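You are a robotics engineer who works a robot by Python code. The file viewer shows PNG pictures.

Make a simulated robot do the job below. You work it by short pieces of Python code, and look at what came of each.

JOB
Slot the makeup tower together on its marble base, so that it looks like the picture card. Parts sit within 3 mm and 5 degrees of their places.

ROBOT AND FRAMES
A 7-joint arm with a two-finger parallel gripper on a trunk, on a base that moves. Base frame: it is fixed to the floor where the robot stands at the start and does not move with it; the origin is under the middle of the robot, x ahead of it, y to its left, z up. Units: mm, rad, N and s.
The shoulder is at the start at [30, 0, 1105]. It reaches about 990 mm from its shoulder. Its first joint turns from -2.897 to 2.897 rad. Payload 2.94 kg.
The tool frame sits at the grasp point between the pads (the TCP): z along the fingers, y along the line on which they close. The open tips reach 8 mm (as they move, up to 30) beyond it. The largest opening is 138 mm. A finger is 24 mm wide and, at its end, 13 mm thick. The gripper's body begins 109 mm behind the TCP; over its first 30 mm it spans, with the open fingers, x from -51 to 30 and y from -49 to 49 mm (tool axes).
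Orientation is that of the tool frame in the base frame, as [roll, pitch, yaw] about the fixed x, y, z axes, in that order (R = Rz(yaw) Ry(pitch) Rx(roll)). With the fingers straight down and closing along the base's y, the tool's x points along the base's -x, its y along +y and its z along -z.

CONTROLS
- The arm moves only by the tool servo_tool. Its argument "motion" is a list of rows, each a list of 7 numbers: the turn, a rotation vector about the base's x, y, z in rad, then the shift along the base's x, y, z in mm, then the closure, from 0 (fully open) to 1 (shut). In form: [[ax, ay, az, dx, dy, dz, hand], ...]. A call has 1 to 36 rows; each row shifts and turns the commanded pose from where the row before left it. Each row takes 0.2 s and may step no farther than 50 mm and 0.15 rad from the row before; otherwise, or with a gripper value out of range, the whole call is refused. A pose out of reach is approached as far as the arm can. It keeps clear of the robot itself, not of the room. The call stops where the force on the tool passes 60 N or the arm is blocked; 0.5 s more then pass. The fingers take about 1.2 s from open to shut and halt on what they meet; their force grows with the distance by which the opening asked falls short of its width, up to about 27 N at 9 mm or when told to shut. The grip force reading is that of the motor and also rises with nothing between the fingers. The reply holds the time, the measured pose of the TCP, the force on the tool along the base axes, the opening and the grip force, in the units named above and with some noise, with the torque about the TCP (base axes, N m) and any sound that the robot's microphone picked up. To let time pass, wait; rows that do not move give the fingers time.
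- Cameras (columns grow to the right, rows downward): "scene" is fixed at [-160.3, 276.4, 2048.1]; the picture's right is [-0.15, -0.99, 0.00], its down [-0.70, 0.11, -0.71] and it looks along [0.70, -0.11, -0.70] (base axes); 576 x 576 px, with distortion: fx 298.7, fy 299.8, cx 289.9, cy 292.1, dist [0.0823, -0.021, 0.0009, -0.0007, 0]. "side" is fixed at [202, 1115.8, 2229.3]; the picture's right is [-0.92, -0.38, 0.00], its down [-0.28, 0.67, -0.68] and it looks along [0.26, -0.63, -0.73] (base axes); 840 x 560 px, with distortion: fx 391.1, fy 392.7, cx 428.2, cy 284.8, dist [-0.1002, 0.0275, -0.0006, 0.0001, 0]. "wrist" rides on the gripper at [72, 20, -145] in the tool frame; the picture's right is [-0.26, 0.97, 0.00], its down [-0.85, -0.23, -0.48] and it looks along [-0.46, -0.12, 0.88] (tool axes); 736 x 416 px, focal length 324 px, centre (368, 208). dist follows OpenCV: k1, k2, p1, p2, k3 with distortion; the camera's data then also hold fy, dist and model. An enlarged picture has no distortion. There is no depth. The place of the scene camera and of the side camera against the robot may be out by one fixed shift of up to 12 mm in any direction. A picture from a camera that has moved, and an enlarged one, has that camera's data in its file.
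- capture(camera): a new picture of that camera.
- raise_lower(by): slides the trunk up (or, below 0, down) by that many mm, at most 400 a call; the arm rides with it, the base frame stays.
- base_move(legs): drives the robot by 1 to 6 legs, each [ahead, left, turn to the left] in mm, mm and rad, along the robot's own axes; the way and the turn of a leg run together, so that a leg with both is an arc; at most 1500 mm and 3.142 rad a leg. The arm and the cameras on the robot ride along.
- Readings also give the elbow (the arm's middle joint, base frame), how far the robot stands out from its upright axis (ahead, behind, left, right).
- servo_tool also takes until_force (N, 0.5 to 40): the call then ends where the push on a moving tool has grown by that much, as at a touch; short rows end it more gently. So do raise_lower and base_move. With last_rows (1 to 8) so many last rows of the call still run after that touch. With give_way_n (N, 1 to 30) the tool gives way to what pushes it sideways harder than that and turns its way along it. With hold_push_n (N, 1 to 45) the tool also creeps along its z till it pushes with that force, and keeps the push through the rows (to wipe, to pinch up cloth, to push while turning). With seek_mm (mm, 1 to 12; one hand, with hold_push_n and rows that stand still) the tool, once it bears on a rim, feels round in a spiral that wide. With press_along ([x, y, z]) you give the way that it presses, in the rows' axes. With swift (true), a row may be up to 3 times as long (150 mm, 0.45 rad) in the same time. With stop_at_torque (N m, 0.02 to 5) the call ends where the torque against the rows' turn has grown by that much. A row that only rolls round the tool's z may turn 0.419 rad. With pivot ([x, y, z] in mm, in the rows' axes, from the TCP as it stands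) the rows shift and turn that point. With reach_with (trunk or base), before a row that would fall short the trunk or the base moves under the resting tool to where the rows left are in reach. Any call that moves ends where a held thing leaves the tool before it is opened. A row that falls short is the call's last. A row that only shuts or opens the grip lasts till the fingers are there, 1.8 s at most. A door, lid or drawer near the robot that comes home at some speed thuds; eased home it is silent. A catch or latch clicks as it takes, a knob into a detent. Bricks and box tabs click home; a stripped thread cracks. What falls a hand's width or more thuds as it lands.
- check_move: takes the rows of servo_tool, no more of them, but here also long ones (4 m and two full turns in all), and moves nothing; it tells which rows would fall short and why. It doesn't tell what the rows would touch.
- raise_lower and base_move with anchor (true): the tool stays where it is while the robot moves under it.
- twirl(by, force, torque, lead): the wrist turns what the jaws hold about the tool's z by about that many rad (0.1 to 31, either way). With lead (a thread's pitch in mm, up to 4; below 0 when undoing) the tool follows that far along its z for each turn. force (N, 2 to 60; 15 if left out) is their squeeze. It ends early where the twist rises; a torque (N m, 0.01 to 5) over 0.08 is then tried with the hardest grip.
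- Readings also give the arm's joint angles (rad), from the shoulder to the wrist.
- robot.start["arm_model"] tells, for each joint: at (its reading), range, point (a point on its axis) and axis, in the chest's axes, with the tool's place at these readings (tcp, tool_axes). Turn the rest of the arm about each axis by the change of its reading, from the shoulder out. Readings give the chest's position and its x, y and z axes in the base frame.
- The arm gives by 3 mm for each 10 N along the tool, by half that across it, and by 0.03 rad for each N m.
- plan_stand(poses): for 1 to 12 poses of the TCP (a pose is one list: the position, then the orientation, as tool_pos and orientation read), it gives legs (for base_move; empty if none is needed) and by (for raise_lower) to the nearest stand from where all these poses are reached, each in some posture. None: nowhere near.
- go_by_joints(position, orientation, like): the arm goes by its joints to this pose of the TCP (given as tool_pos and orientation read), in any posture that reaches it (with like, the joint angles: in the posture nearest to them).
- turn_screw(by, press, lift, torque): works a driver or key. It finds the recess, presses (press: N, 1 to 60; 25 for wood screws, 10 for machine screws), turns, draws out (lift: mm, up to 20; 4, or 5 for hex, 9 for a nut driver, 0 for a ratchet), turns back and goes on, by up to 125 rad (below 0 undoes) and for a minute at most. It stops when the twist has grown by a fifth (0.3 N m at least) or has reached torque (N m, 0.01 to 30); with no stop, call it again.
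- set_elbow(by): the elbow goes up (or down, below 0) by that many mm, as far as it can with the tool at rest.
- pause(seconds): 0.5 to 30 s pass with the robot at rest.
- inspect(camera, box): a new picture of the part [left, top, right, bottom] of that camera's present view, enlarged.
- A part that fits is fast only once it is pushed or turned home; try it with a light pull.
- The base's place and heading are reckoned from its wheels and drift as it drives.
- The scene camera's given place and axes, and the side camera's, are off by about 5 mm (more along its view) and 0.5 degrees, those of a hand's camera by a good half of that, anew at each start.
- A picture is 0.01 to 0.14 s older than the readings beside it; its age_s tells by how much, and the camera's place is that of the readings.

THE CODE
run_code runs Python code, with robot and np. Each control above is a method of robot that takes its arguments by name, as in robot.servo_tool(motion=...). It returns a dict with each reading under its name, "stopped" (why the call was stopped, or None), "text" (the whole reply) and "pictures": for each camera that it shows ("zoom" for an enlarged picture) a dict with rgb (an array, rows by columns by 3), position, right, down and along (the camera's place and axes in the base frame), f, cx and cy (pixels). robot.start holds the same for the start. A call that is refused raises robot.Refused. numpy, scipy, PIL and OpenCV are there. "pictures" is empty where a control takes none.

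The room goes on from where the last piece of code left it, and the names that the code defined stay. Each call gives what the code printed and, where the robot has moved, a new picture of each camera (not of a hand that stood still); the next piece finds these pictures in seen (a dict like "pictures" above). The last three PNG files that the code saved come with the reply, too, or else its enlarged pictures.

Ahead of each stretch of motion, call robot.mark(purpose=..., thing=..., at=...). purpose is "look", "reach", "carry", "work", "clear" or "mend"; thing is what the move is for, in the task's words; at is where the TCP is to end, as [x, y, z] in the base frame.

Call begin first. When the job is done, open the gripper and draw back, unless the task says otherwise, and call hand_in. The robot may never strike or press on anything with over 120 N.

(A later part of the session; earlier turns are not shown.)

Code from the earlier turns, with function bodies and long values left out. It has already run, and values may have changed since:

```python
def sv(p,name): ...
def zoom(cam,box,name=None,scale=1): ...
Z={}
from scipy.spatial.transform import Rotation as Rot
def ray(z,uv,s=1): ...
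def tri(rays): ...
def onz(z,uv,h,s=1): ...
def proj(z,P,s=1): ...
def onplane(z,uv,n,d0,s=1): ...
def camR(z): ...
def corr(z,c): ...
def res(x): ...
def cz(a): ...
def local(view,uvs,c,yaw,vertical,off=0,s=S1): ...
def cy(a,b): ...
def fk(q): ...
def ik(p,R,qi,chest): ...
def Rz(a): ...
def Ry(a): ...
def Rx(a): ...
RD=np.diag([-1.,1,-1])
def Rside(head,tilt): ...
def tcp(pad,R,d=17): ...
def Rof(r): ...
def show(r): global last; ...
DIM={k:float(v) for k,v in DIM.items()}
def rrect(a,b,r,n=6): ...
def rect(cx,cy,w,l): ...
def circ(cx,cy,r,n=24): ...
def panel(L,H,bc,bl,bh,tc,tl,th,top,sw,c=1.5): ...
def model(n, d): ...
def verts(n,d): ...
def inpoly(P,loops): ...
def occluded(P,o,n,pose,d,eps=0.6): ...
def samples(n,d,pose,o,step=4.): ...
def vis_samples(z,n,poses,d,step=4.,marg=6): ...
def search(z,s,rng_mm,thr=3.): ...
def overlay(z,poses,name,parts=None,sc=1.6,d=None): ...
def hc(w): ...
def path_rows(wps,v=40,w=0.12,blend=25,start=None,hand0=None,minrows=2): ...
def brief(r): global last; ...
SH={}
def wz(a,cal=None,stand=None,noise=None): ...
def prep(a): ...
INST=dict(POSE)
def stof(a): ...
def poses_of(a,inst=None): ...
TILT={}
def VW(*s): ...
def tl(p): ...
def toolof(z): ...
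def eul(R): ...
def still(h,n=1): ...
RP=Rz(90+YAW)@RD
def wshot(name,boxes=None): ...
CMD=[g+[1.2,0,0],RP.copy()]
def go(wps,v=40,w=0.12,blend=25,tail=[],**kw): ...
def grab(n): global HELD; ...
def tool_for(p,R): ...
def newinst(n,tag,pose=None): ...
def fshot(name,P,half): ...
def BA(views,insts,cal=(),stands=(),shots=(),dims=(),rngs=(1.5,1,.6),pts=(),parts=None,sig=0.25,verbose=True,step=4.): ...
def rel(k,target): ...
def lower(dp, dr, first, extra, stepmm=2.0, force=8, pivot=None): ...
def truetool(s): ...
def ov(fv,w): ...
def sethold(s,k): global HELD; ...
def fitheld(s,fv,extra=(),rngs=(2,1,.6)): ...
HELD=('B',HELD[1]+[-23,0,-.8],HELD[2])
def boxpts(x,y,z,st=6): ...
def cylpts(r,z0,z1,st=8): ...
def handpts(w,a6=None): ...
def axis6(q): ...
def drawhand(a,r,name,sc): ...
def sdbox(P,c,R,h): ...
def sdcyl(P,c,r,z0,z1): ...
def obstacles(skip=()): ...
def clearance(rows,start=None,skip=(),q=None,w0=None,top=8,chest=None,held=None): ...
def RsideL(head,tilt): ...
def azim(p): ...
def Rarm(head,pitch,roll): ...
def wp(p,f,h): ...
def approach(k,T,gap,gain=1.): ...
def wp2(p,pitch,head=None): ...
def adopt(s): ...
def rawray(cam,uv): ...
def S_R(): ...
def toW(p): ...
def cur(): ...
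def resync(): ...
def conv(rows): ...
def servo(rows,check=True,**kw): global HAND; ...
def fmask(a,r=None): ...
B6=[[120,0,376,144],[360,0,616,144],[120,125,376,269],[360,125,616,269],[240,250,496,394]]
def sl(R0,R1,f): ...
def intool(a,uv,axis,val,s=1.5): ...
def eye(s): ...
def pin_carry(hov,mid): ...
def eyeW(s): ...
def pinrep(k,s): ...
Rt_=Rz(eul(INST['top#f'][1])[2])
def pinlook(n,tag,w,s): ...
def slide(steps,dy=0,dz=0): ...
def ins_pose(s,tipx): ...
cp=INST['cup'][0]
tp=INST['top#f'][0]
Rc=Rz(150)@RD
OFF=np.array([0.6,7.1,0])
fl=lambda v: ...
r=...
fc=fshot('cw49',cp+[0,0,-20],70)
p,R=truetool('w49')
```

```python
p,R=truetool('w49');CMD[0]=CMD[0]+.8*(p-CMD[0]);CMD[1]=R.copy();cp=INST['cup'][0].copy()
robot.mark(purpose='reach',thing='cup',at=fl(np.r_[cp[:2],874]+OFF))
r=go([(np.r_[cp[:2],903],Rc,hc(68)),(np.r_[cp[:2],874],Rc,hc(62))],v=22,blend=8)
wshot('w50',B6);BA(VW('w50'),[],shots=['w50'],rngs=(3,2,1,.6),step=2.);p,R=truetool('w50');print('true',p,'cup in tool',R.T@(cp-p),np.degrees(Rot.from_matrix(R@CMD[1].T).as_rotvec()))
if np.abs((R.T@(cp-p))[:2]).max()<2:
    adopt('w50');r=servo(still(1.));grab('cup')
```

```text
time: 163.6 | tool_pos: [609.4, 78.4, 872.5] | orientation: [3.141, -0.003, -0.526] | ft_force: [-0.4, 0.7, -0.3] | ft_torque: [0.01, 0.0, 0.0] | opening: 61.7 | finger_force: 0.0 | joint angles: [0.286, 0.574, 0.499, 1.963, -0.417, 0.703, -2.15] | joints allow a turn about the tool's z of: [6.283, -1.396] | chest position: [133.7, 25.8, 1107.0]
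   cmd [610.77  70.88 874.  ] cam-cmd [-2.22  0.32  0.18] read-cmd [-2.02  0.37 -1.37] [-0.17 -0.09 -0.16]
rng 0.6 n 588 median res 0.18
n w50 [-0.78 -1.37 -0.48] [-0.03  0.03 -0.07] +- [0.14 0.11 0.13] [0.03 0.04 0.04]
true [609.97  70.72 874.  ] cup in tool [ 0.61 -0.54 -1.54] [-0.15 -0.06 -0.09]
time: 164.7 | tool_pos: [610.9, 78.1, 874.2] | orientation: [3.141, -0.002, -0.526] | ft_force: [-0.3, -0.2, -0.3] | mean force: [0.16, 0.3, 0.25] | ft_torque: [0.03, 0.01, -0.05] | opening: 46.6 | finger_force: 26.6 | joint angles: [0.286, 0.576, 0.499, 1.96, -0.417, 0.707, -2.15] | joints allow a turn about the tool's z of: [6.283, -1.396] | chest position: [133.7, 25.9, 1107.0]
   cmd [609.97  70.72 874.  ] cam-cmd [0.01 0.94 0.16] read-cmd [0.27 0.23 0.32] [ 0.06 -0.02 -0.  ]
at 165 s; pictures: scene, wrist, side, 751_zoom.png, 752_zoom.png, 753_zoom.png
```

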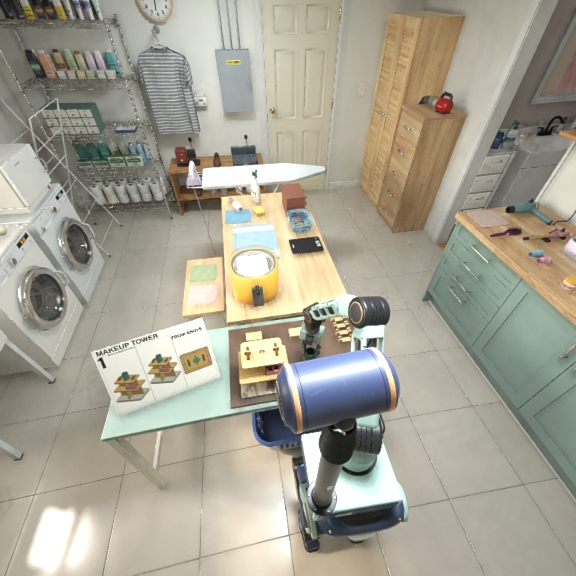

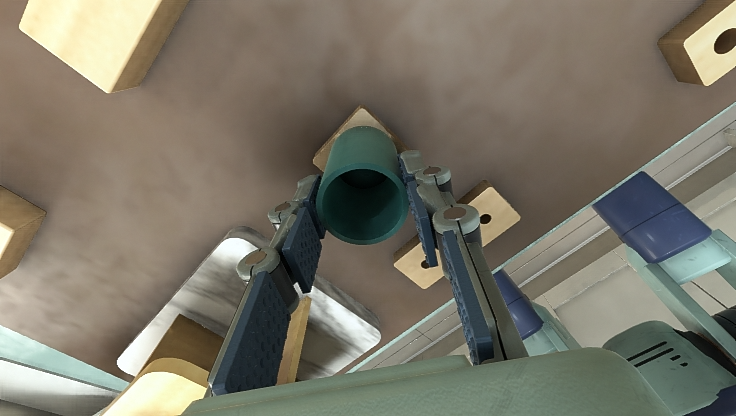

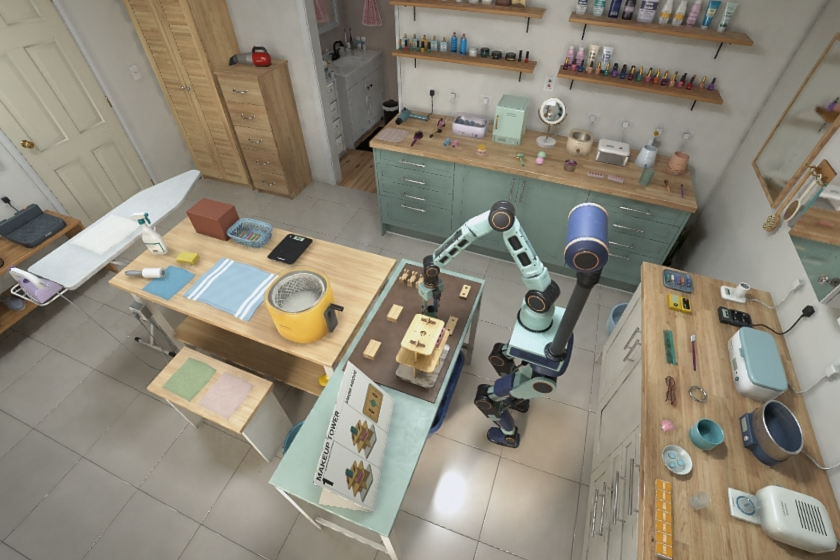

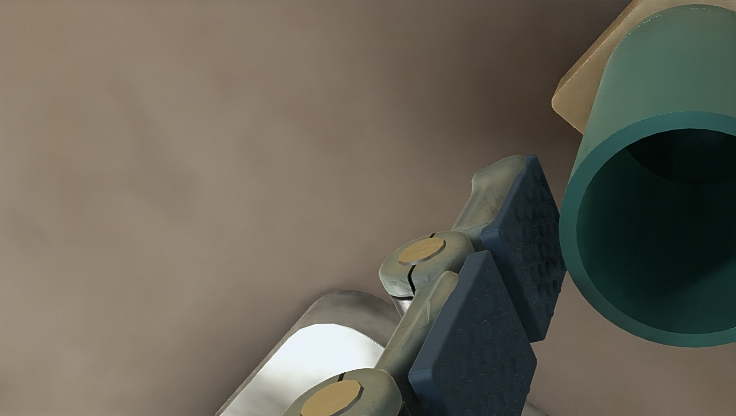

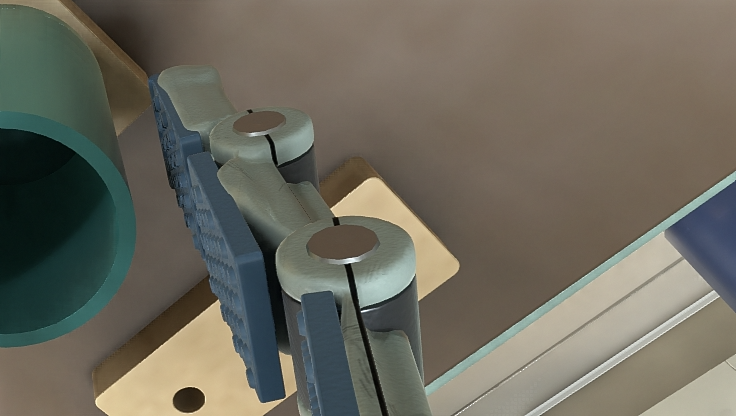

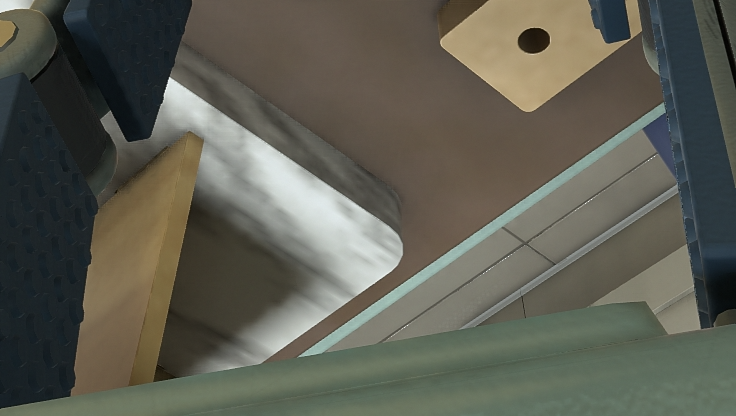

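```python
robot.mark(purpose='carry',thing='cup',at=fl(tp+[0,0,68]+OFF))
r=servo([[0,0,0,0,0,d,1] for d in (2,4,6,10,14,14)])
k=newinst('cup',1);wshot('w51',[[250,110,480,260]]+B6);fc=fshot('cw51',cp+[0,0,0],80)
sv(Z[fc[1]]['rgb'],'c2.png') if False else None
from PIL import Image
Image.fromarray(Z[fc[0]]['rgb']).save('c1.png');Image.fromarray(Z[fc[1]]['rgb']).save('c2.png')
```

```text
time: 166.4 | tool_pos: [610.4, 77.8, 924.7] | orientation: [3.141, -0.002, -0.524] | ft_force: [0.9, 0.0, 0.0] | ft_torque: [0.0, 0.0, 0.02] | opening: 46.6 | finger_force: 26.6 | joint angles: [0.337, 0.482, 0.559, 1.936, -0.347, 0.817, -2.208] | joints allow a turn about the tool's z of: [6.283, -1.396] | chest position: [133.8, 25.8, 1107.0]
   cmd [609.97  70.72 924.  ] cam-cmd [-0.48  1.34  0.58] read-cmd [-0.24 -0.1   0.82] [ 0.01 -0.05  0.04]
at 166 s; pictures: scene, wrist, side, c1.png, c2.png
```

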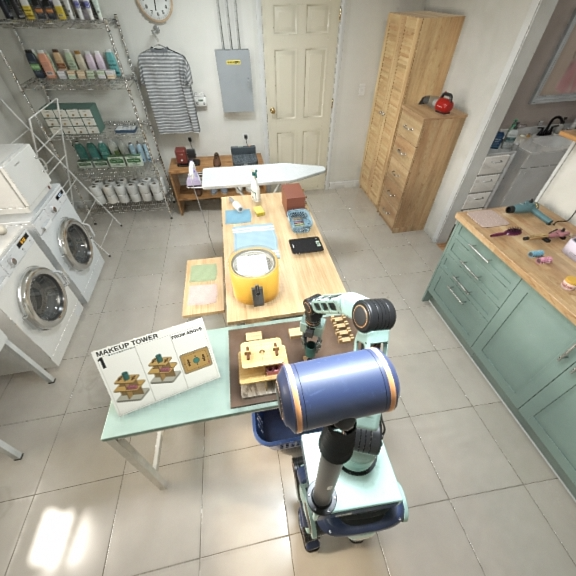

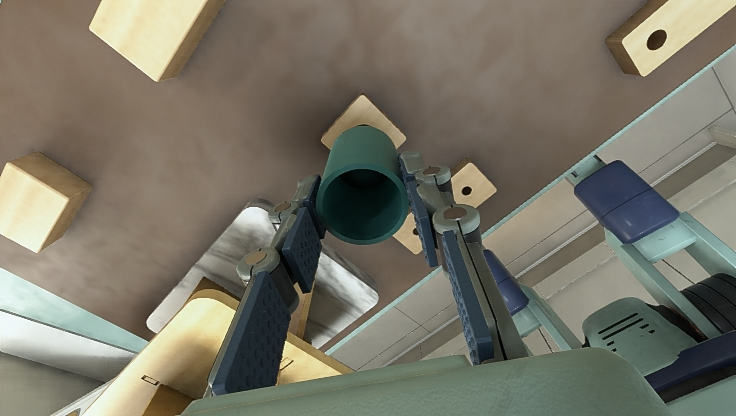

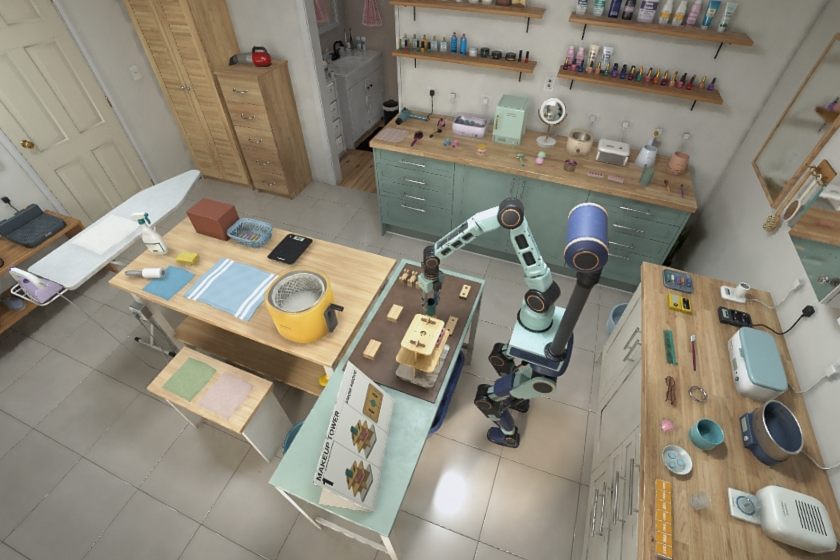

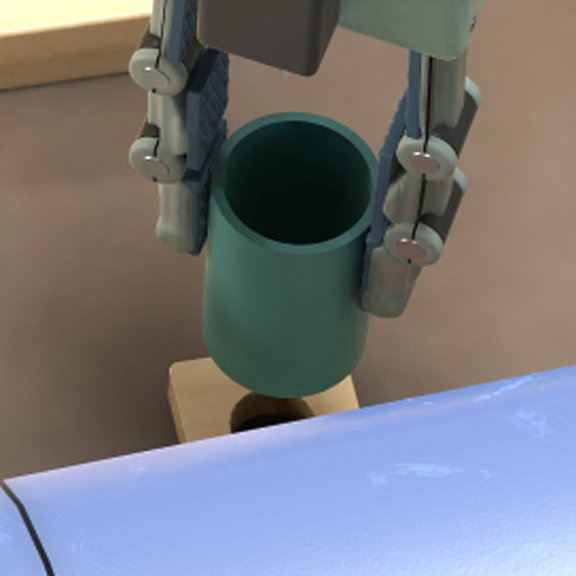

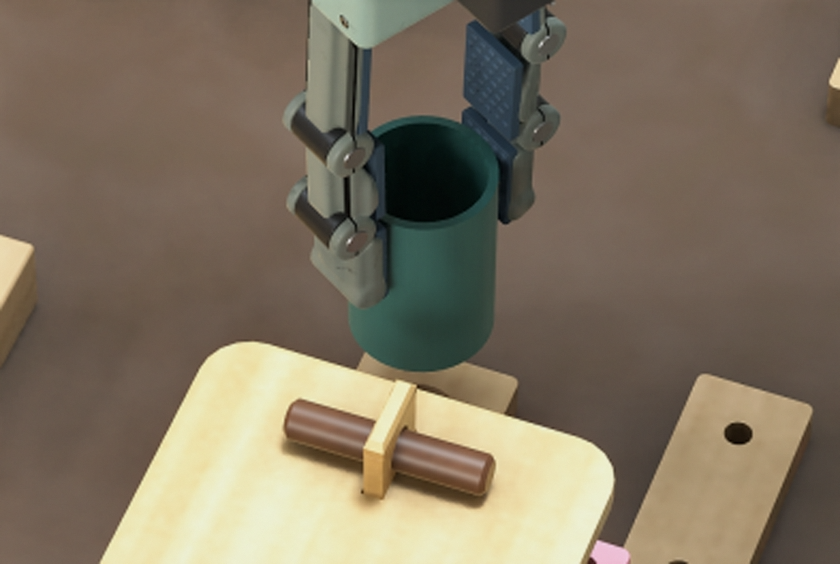

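```python
k=fitheld('w51',fc);adopt('w51')
def cupT(k): 
    R=INST[k][1];z=R[:,2];zt=INST['top#f'][1][:,2];ax=np.cross(z,zt)
    return (INST['top#f'][0]+zt*DIM['cH'],Rot.from_rotvec(ax).as_matrix()@R)
T=cupT(k);pt,Rt=tool_for(*T);print(pt,eul(Rt))
wps=[(np.r_[CMD[0][0]-8,CMD[0][1]+25,1130],Rt,1.),(np.r_[pt[:2],1130],Rt,1.),(pt+[0,0,17],Rt,1.)]
rows=path_rows(wps,36,.12,30,tuple(CMD),1.)
# clearance of cup with its peg
P=np.vstack([cylpts(23.6,-69.5,0),cylpts(12.2,-80,-69)]);O=obstacles(['cup']);pp=CMD[0].copy();best={}
for i,x in enumerate(rows):
    for f in(.5,1):
        c=pp+f*np.array(x[3:6])+CMD[1]@HELD[1]
        for on,fn in O.items():
            if on in('D',): 
                d=min(sdbox(P+c,eyeW(s)+[0,0,4],Rt_,[3,13,12]).min() for s in(1,-1))
            else: d=fn(P+c).min()
            if d<best.get(on,(1e9,))[0]: best[on]=(round(float(d),1),i)
    pp=pp+x[3:6]
print(sorted(best.items(),key=lambda kv:kv[1][0])[:6]);clearance(rows,skip=['cup'],top=4)
if min(v[0] for n,v in best.items() if n not in('top','C'))>12:
    r=servo(rows)
    k=newinst('cup',2);wshot('w52',[[250,110,480,260]]+B6);fv=fshot('cw52',tp+[0,0,35],85);k=fitheld('w52',fv,rngs=(3,2,1,.6));rel(k,cupT(k))
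    overlay(wz(fv[0]),poses_of(fv[0]),'c1.png');overlay(wz(fv[1]),poses_of(fv[1]),'c2.png',sc=1.3)
```

```text
rng 0.6 n 705 median res 0.28
cup#1 [610.6   69.94 926.05] [ 0.05 -0.09  0.06] +- [0.13 0.12 0.16] [0.11 0.11 2.83] n 391 med 0.23
n w51 [ 0.45 -1.33 -0.74] [ 0.02  0.02 -0.01] +- [0.22 0.27 0.19] [0.04 0.04 0.04]
held [ 0.63  0.37 -1.46] [-179.79   -0.03  -30.09]
true-cmd [ 0.27 -0.14  0.58] [-0.01 -0.06  0.06]
[ 554.92  291.07 1068.05] [179.77  -0.16 -30.03]
[('top', (6.2, 15)), ('C', (7.9, 15)), ('D', (21.0, 14)), ('pinR', (27.5, 15)), ('pinL', (29.2, 15)), ('cupstand', (44.5, 0))]
16 rows; [(('tip', 'D'), 36.3, 15), (('tip', 'pinL'), 44.4, 15), (('tip', 'pinR'), 47.8, 15), (('tip', 'top'), 56.8, 15)] q [-0.6   0.28  0.    1.64 -0.    1.23 -2.02]
time: 169.9 | tool_pos: [556.3, 297.2, 1083.7] | orientation: [3.141, -0.002, -0.526] | ft_force: [0.1, -0.2, -0.4] | ft_torque: [0.03, 0.02, -0.02] | opening: 46.6 | finger_force: 26.2 | joint angles: [-0.021, 0.368, 0.752, 1.623, -0.264, 1.253, -1.794] | joints allow a turn about the tool's z of: [5.061, -1.92] | chest position: [133.7, 25.9, 1107.0]
   cmd [ 554.92  291.07 1085.05] cam-cmd [ 0.24 -0.68 -0.93] read-cmd [ 0.43 -1.18 -1.13] [ 0.1  -0.11 -0.01]
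rng 0.6 n 1524 median res 0.42
cup#2 [ 555.88  289.16 1085.05] [-0.07 -0.13 -0.05] +- [0.09 0.09 0.13] [0.11 0.1  2.71] n 373 med 0.25
n w52 [ 0.03 -0.78 -0.15] [0.01 0.04 0.04] +- [0.16 0.17 0.1 ] [0.04 0.03 0.03]
held [ 0.51  0.36 -1.19] [-179.84    0.02  -30.  ]
true-cmd [ 0.71 -1.34 -1.19] [ 0.05 -0.09 -0.03]
to go [ -0.61   1.27 -15.54] [-0.    0.13 -0.  ]
at 170 s; pictures: scene, wrist, side, c1.png, c2.png
```

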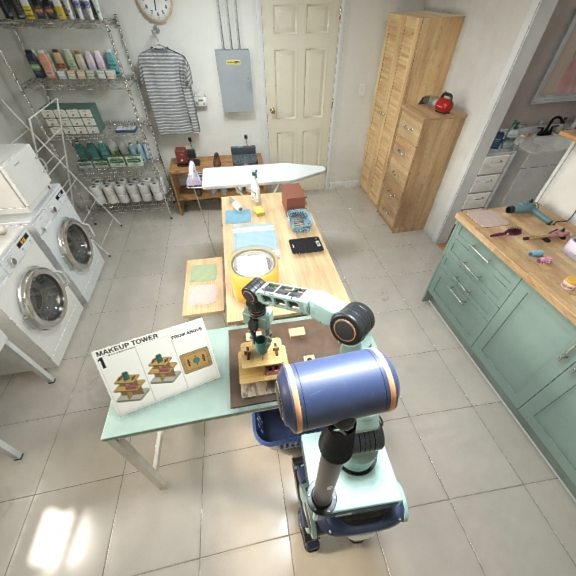

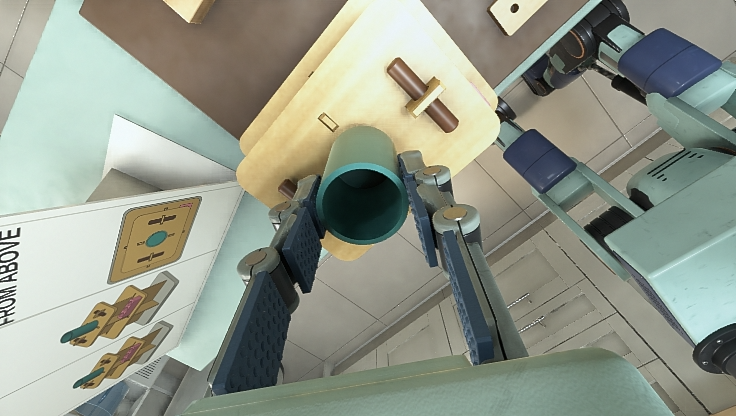

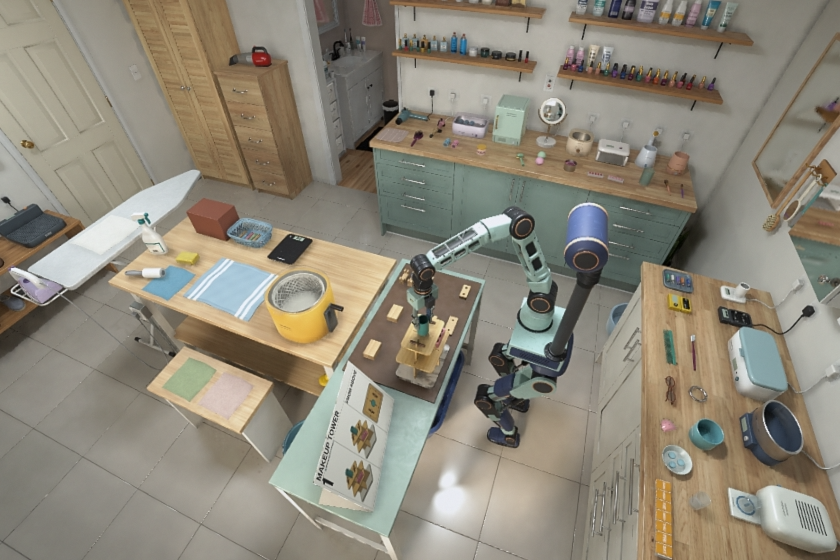

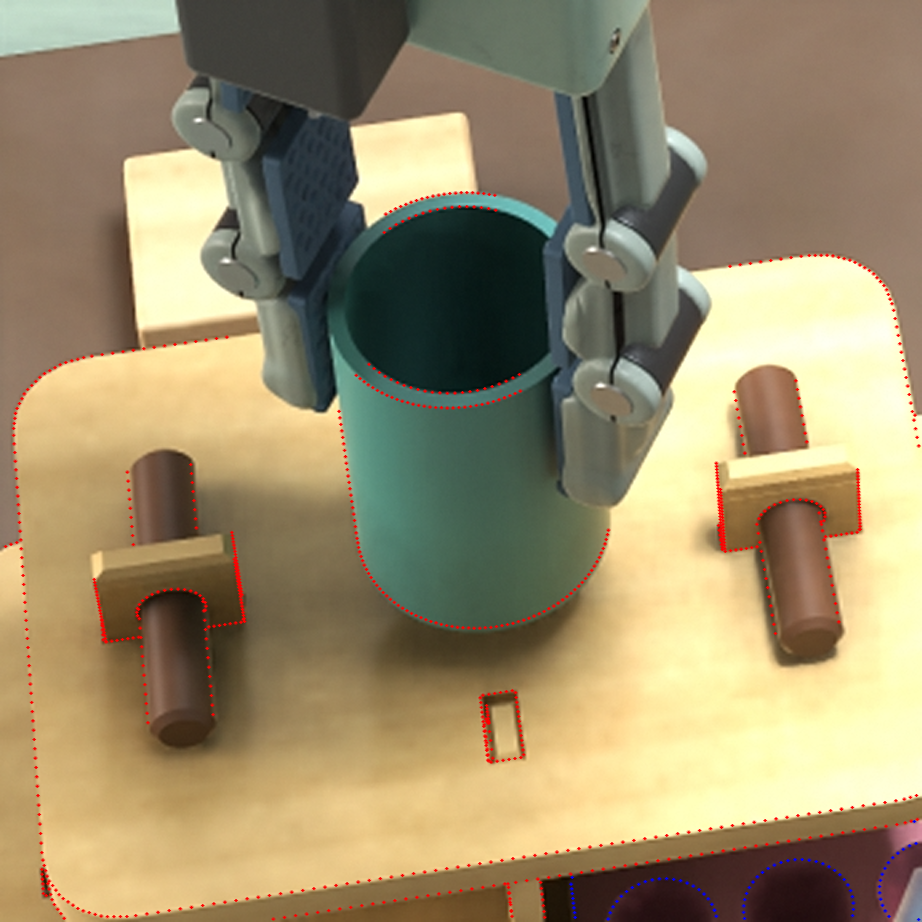

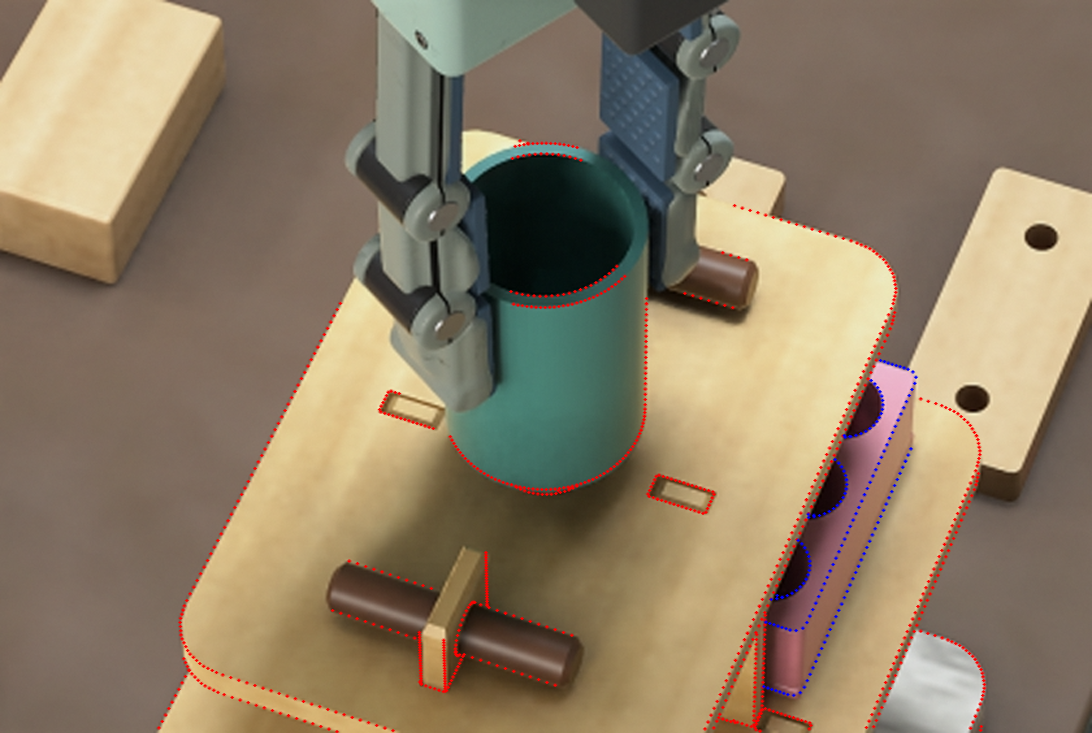

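```python
adopt('w52')
r=approach(k,cupT(k),10.6,.85)
k=newinst('cup',3);wshot('w53',[[250,110,480,260]]+B6);fv=fshot('cw53',tp+[0,0,35],85);k=fitheld('w53',fv,rngs=(2,1,.6));dp,dr=rel(k,cupT(k))
print('peg end rel hole',INST[k][0]+INST[k][1]@[0,0,-77]-tp)
```

```text
to go [ -0.61   1.27 -15.54] [-0.    0.13 -0.  ]
time: 170.9 | tool_pos: [556.3, 297.7, 1078.7] | orientation: [3.138, 0.006, -0.528] | ft_force: [0.7, 0.2, -0.2] | ft_torque: [0.0, 0.02, 0.01] | opening: 46.6 | finger_force: 26.4 | joint angles: [-0.026, 0.377, 0.75, 1.625, -0.265, 1.25, -1.791] | joints allow a turn about the tool's z of: [5.061, -1.92] | chest position: [133.8, 25.9, 1107.0]
   cmd [ 555.11  290.8  1078.92] cam-cmd [-0.02  1.02 -0.13] read-cmd [ 0.24 -0.42  0.  ] [ 0.19  0.24 -0.08]
rng 0.6 n 1507 median res 0.42
cup#3 [ 555.36  290.44 1080.2 ] [0.01 0.28 0.56] +- [0.09 0.09 0.12] [0.1  0.11 2.85] n 377 med 0.25
n w53 [ 0.27 -0.35 -0.58] [0.02 0.11 0.03] +- [0.15 0.18 0.1 ] [0.04 0.03 0.03]
held [ 0.46  0.34 -1.1 ] [-179.86    0.02  -30.66]
true-cmd [0.02 0.16 0.18] [ 0.1   0.3  -0.05]
to go [ -0.08  -0.01 -10.69] [-0.08 -0.28  0.  ]
peg end rel hole [-0.29  0.11  2.88]
at 171 s; pictures: scene, wrist, side, 790_zoom.png, 791_zoom.png, 792_zoom.png
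```

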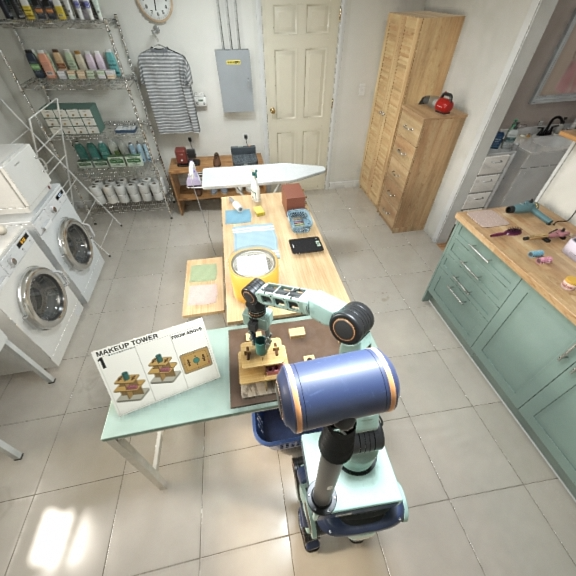

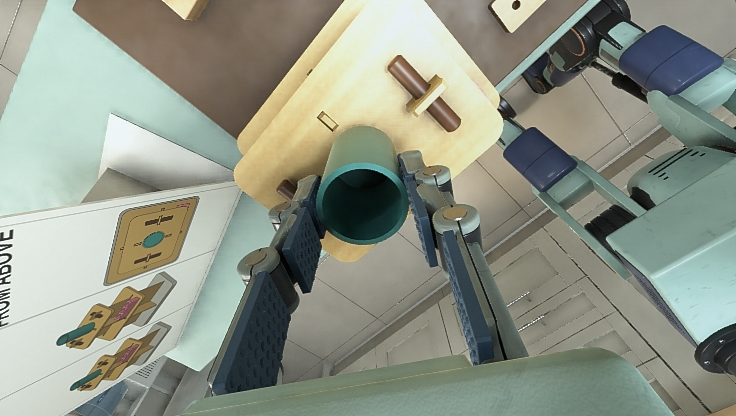

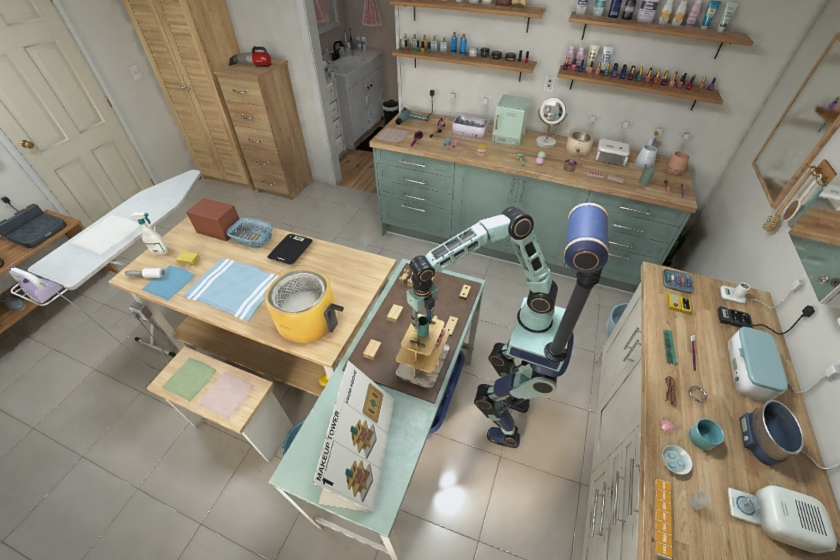

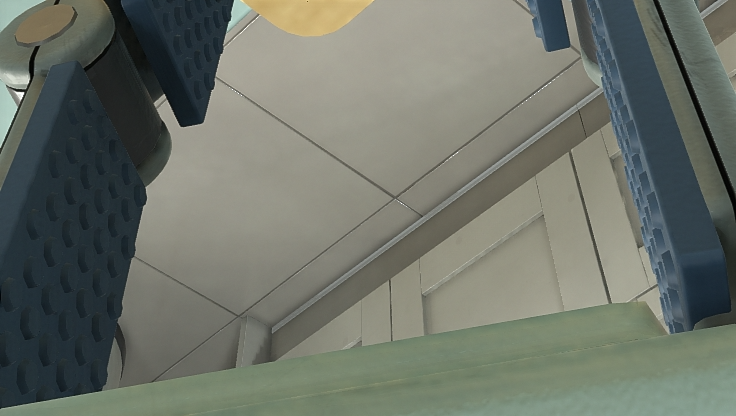

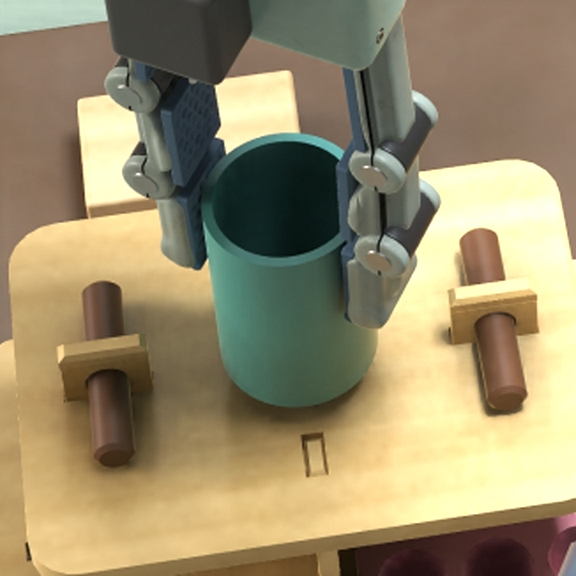

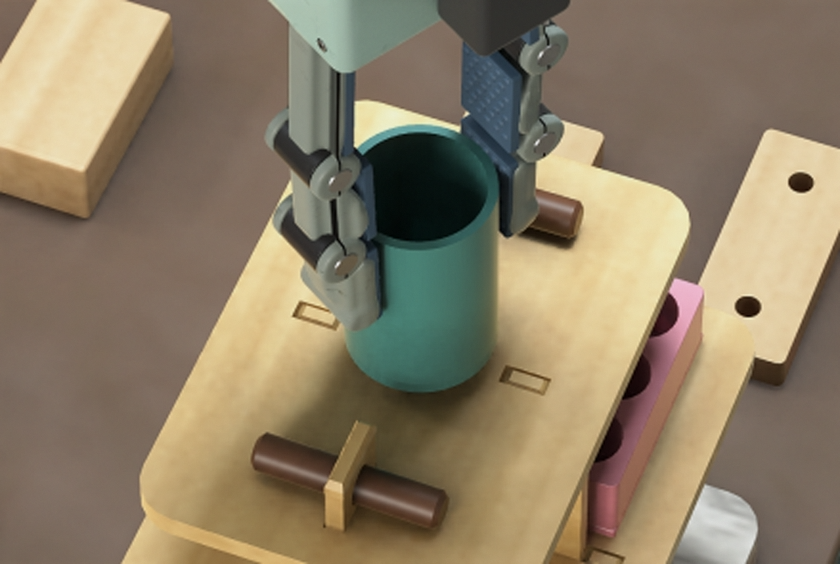

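```python
adopt('w53')
robot.mark(purpose='work',thing='cup',at=fl(CMD[0]+[0,0,-10]+OFF))
r=servo([[0,0,0,.2*(i==0),-.05*(i==0),-d,1] for i,d in enumerate([1.2,1.2,1.2,1.4,1.6,1.6,1.4,1.2,1.2,1.2,1.2,1.2,1.2])],until_force=6)
print(r['text'][:300])
k=newinst('cup',4);wshot('w54',[[250,110,480,260]]+B6);fv=fshot('cw54',tp+[0,0,35],85);k=fitheld('w54',fv,rngs=(3,2,1,.6));dp,dr=rel(k,cupT(k))
overlay(wz(fv[0]),poses_of(fv[0]),'c1.png');overlay(wz(fv[1]),poses_of(fv[1]),'c2.png',sc=1.3)
```

```text
time: 173.6 | tool_pos: [555.2, 297.6, 1069.6] | orientation: [3.139, 0.0, -0.527] | ft_force: [0.4, -0.6, 0.8] | ft_torque: [-0.01, 0.0, 0.01] | opening: 46.6 | finger_force: 26.6 | joint angles: [-0.031, 0.386, 0.747, 1.646, -0.276, 1.222, -1.782] | joints allow a turn about the tool's z of: [5.061, -1.92] | chest position: [133.6, 25.8, 1107.0] | stopped in row 11: the force on the tool changed by as much as was asked; the commanded pose now lies on the row's line, as far along as the tool got
STOPPED
   cmd [ 554.72  291.46 1069.46] cam-cmd [ 0.47  1.17 -0.36] read-cmd [-0.47 -1.17  0.36] [0. 0. 0.]
time: 173.6
tool_pos: [555.2, 297.6, 1069.6]
orientation: [3.139, 0.0, -0.527]
ft_force: [0.4, -0.6, 0.8]
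ft_torque: [-0.01, 0.0, 0.01]
opening: 46.6
finger_force: 26.6
joint angles: [-0.031, 0.386, 0.747, 1.646, -0.276, 1.222, -1.782]
elbow: [322.8, 53.9, 1432.2]
joints allow a turn about the tool'
rng 0.6 n 1509 median res 0.4
cup#4 [ 555.42  290.76 1070.21] [-0.1  -0.03  1.66] +- [0.09 0.09 0.13] [0.1  0.1  3.12] n 365 med 0.24
n w54 [ 0.58 -0.83 -0.47] [ 0.02  0.13 -0.01] +- [0.15 0.17 0.1 ] [0.04 0.03 0.03]
held [ 0.42  0.33 -1.12] [-179.9     0.09  -31.8 ]
true-cmd [ 0.5  -0.2  -0.36] [-0.09  0.06  0.07]
to go [-0.14 -0.33 -0.7 ] [ 0.03  0.04 -0.  ]
at 174 s; pictures: scene, wrist, side, c1.png, c2.png
```

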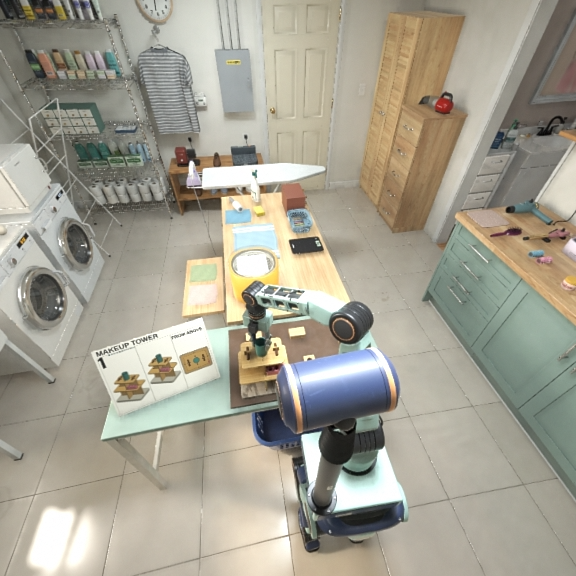

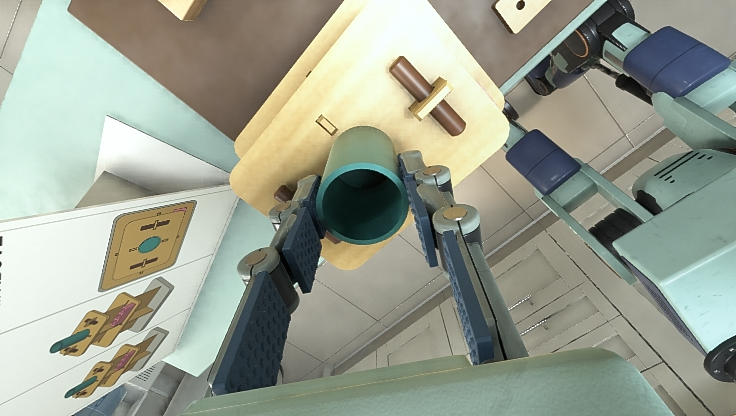

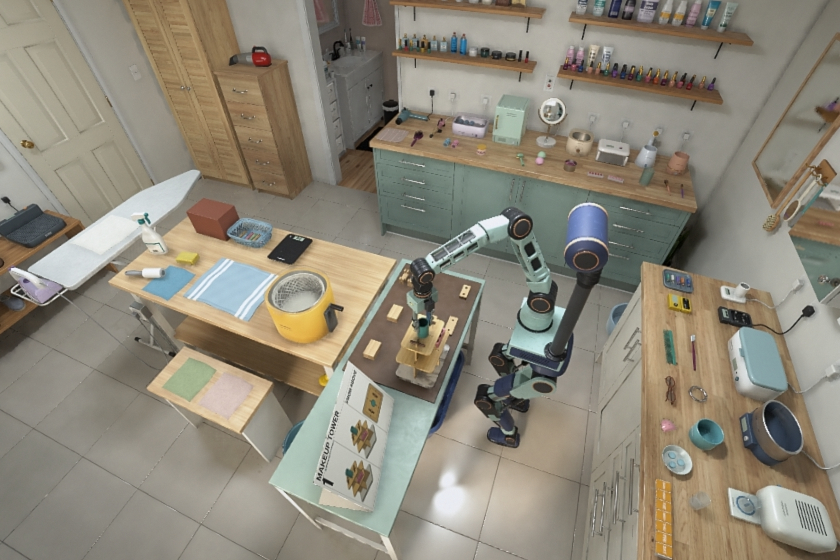

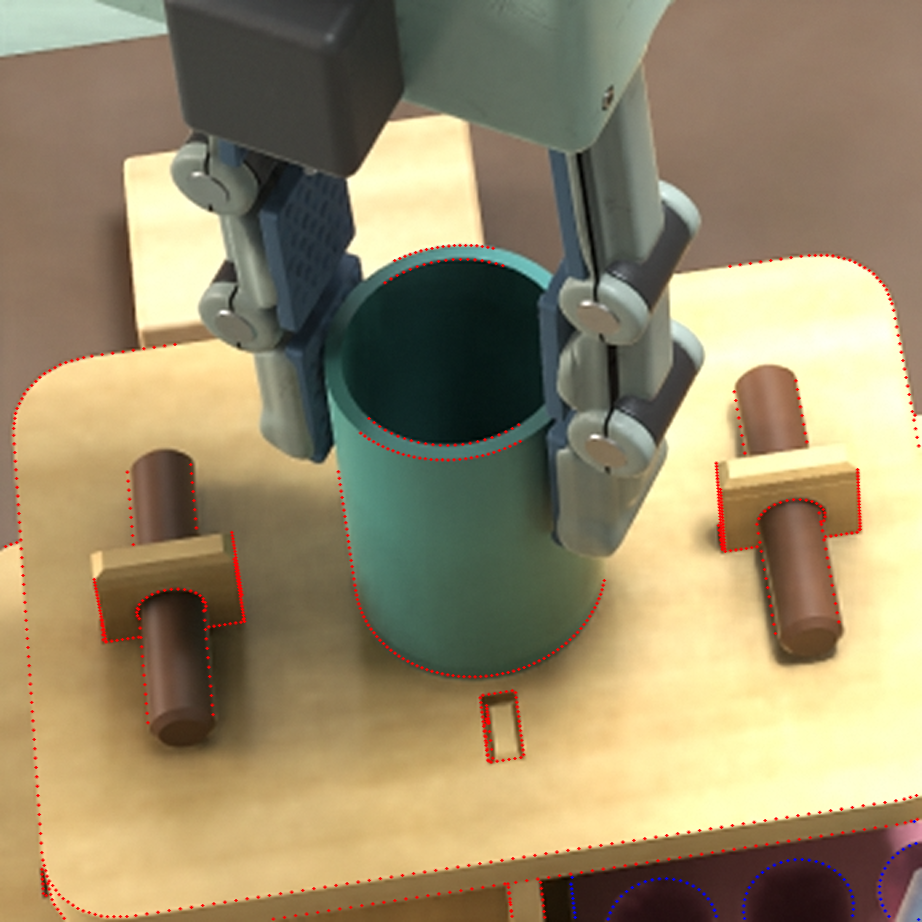

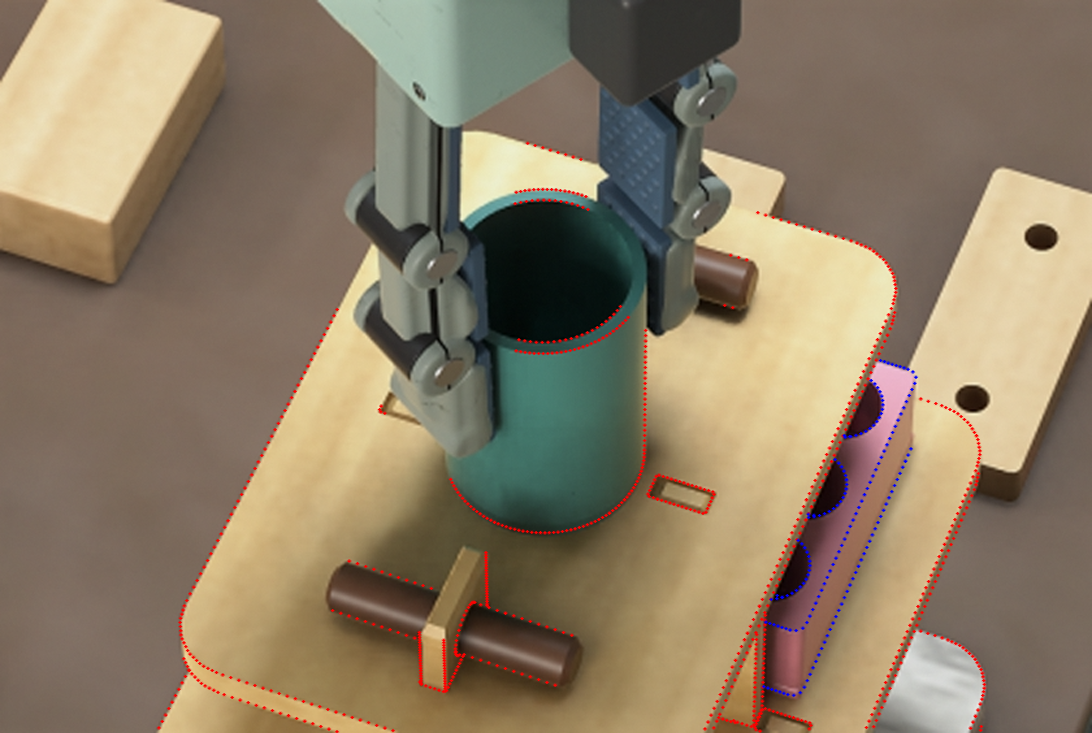

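```python
adopt('w54');newinst('cup','f',INST[k])
end=np.array([560,160,1200.])
robot.mark(purpose='clear',thing='cup',at=fl(end+OFF))
r=servo(still(hc(70)))
if r['opening']>64:
    rows=path_rows([(CMD[0]+[0,0,45],CMD[1],hc(72)),(CMD[0]+[0,0,100],CMD[1],hc(95)),(end,CMD[1],0.)],32,.12,30,tuple(CMD),hc(70));clearance(rows,top=4)
    r=servo(rows)
    wshot('w55');fv=fshot('fin',tp+[0,0,-60],170);ft=fshot('fint',tp+[0,0,15],105)
    Image.fromarray(Z[fv[0]]['rgb']).resize((922,922),Image.LANCZOS).save('c1.png');Image.fromarray(Z[fv[1]]['rgb']).resize((1260,846),Image.LANCZOS).save('c2.png')
    zc=zoom('scene',[85,300,225,440]);Image.fromarray(zc['rgb']).resize((1152,1152),Image.LANCZOS).save('c3.png')
```

```text
time: 174.3 | tool_pos: [555.1, 297.6, 1069.6] | orientation: [3.139, 0.0, -0.527] | ft_force: [0.9, -0.4, -0.2] | mean force: [-0.27, -0.15, -0.1] | ft_torque: [0.01, 0.02, 0.0] | opening: 70.7 | finger_force: 0.0 | joint angles: [-0.031, 0.386, 0.747, 1.646, -0.276, 1.222, -1.782] | joints allow a turn about the tool's z of: [5.061, -1.92] | chest position: [133.6, 25.9, 1107.0]
   cmd [ 555.22  291.26 1069.1 ] cam-cmd [-0.13  1.37  0.  ] read-cmd [-1.07 -0.97  0.72] [ 0.09 -0.06 -0.06]
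10 rows; [(('tip', 'cup'), 11.3, 0), (('knuckle', 'cup'), 22.4, 0), (('tip', 'D'), 30.6, 0), (('tip', 'pinL'), 35.5, 0)] q [-0.33  0.09 -0.    1.55 -0.    1.5  -2.29]
time: 176.8 | tool_pos: [559.3, 167.7, 1197.7] | orientation: [3.139, 0.002, -0.53] | ft_force: [-0.4, 0.8, 0.2] | ft_torque: [0.0, 0.02, 0.01] | opening: 136.0 | finger_force: 0.0 | joint angles: [0.267, 0.129, 0.686, 1.534, -0.08, 1.511, -2.194] | joints allow a turn about the tool's z of: [5.236, -0.873] | chest position: [133.5, 25.8, 1107.0]
   cmd [ 560.  160. 1200.] cam-cmd [-1.76  0.17  0.44] read-cmd [-1.56  0.33 -2.14] [ 0.16  0.2  -0.09]
at 177 s; pictures: scene, wrist, side, c1.png, c2.png, c3.png
```

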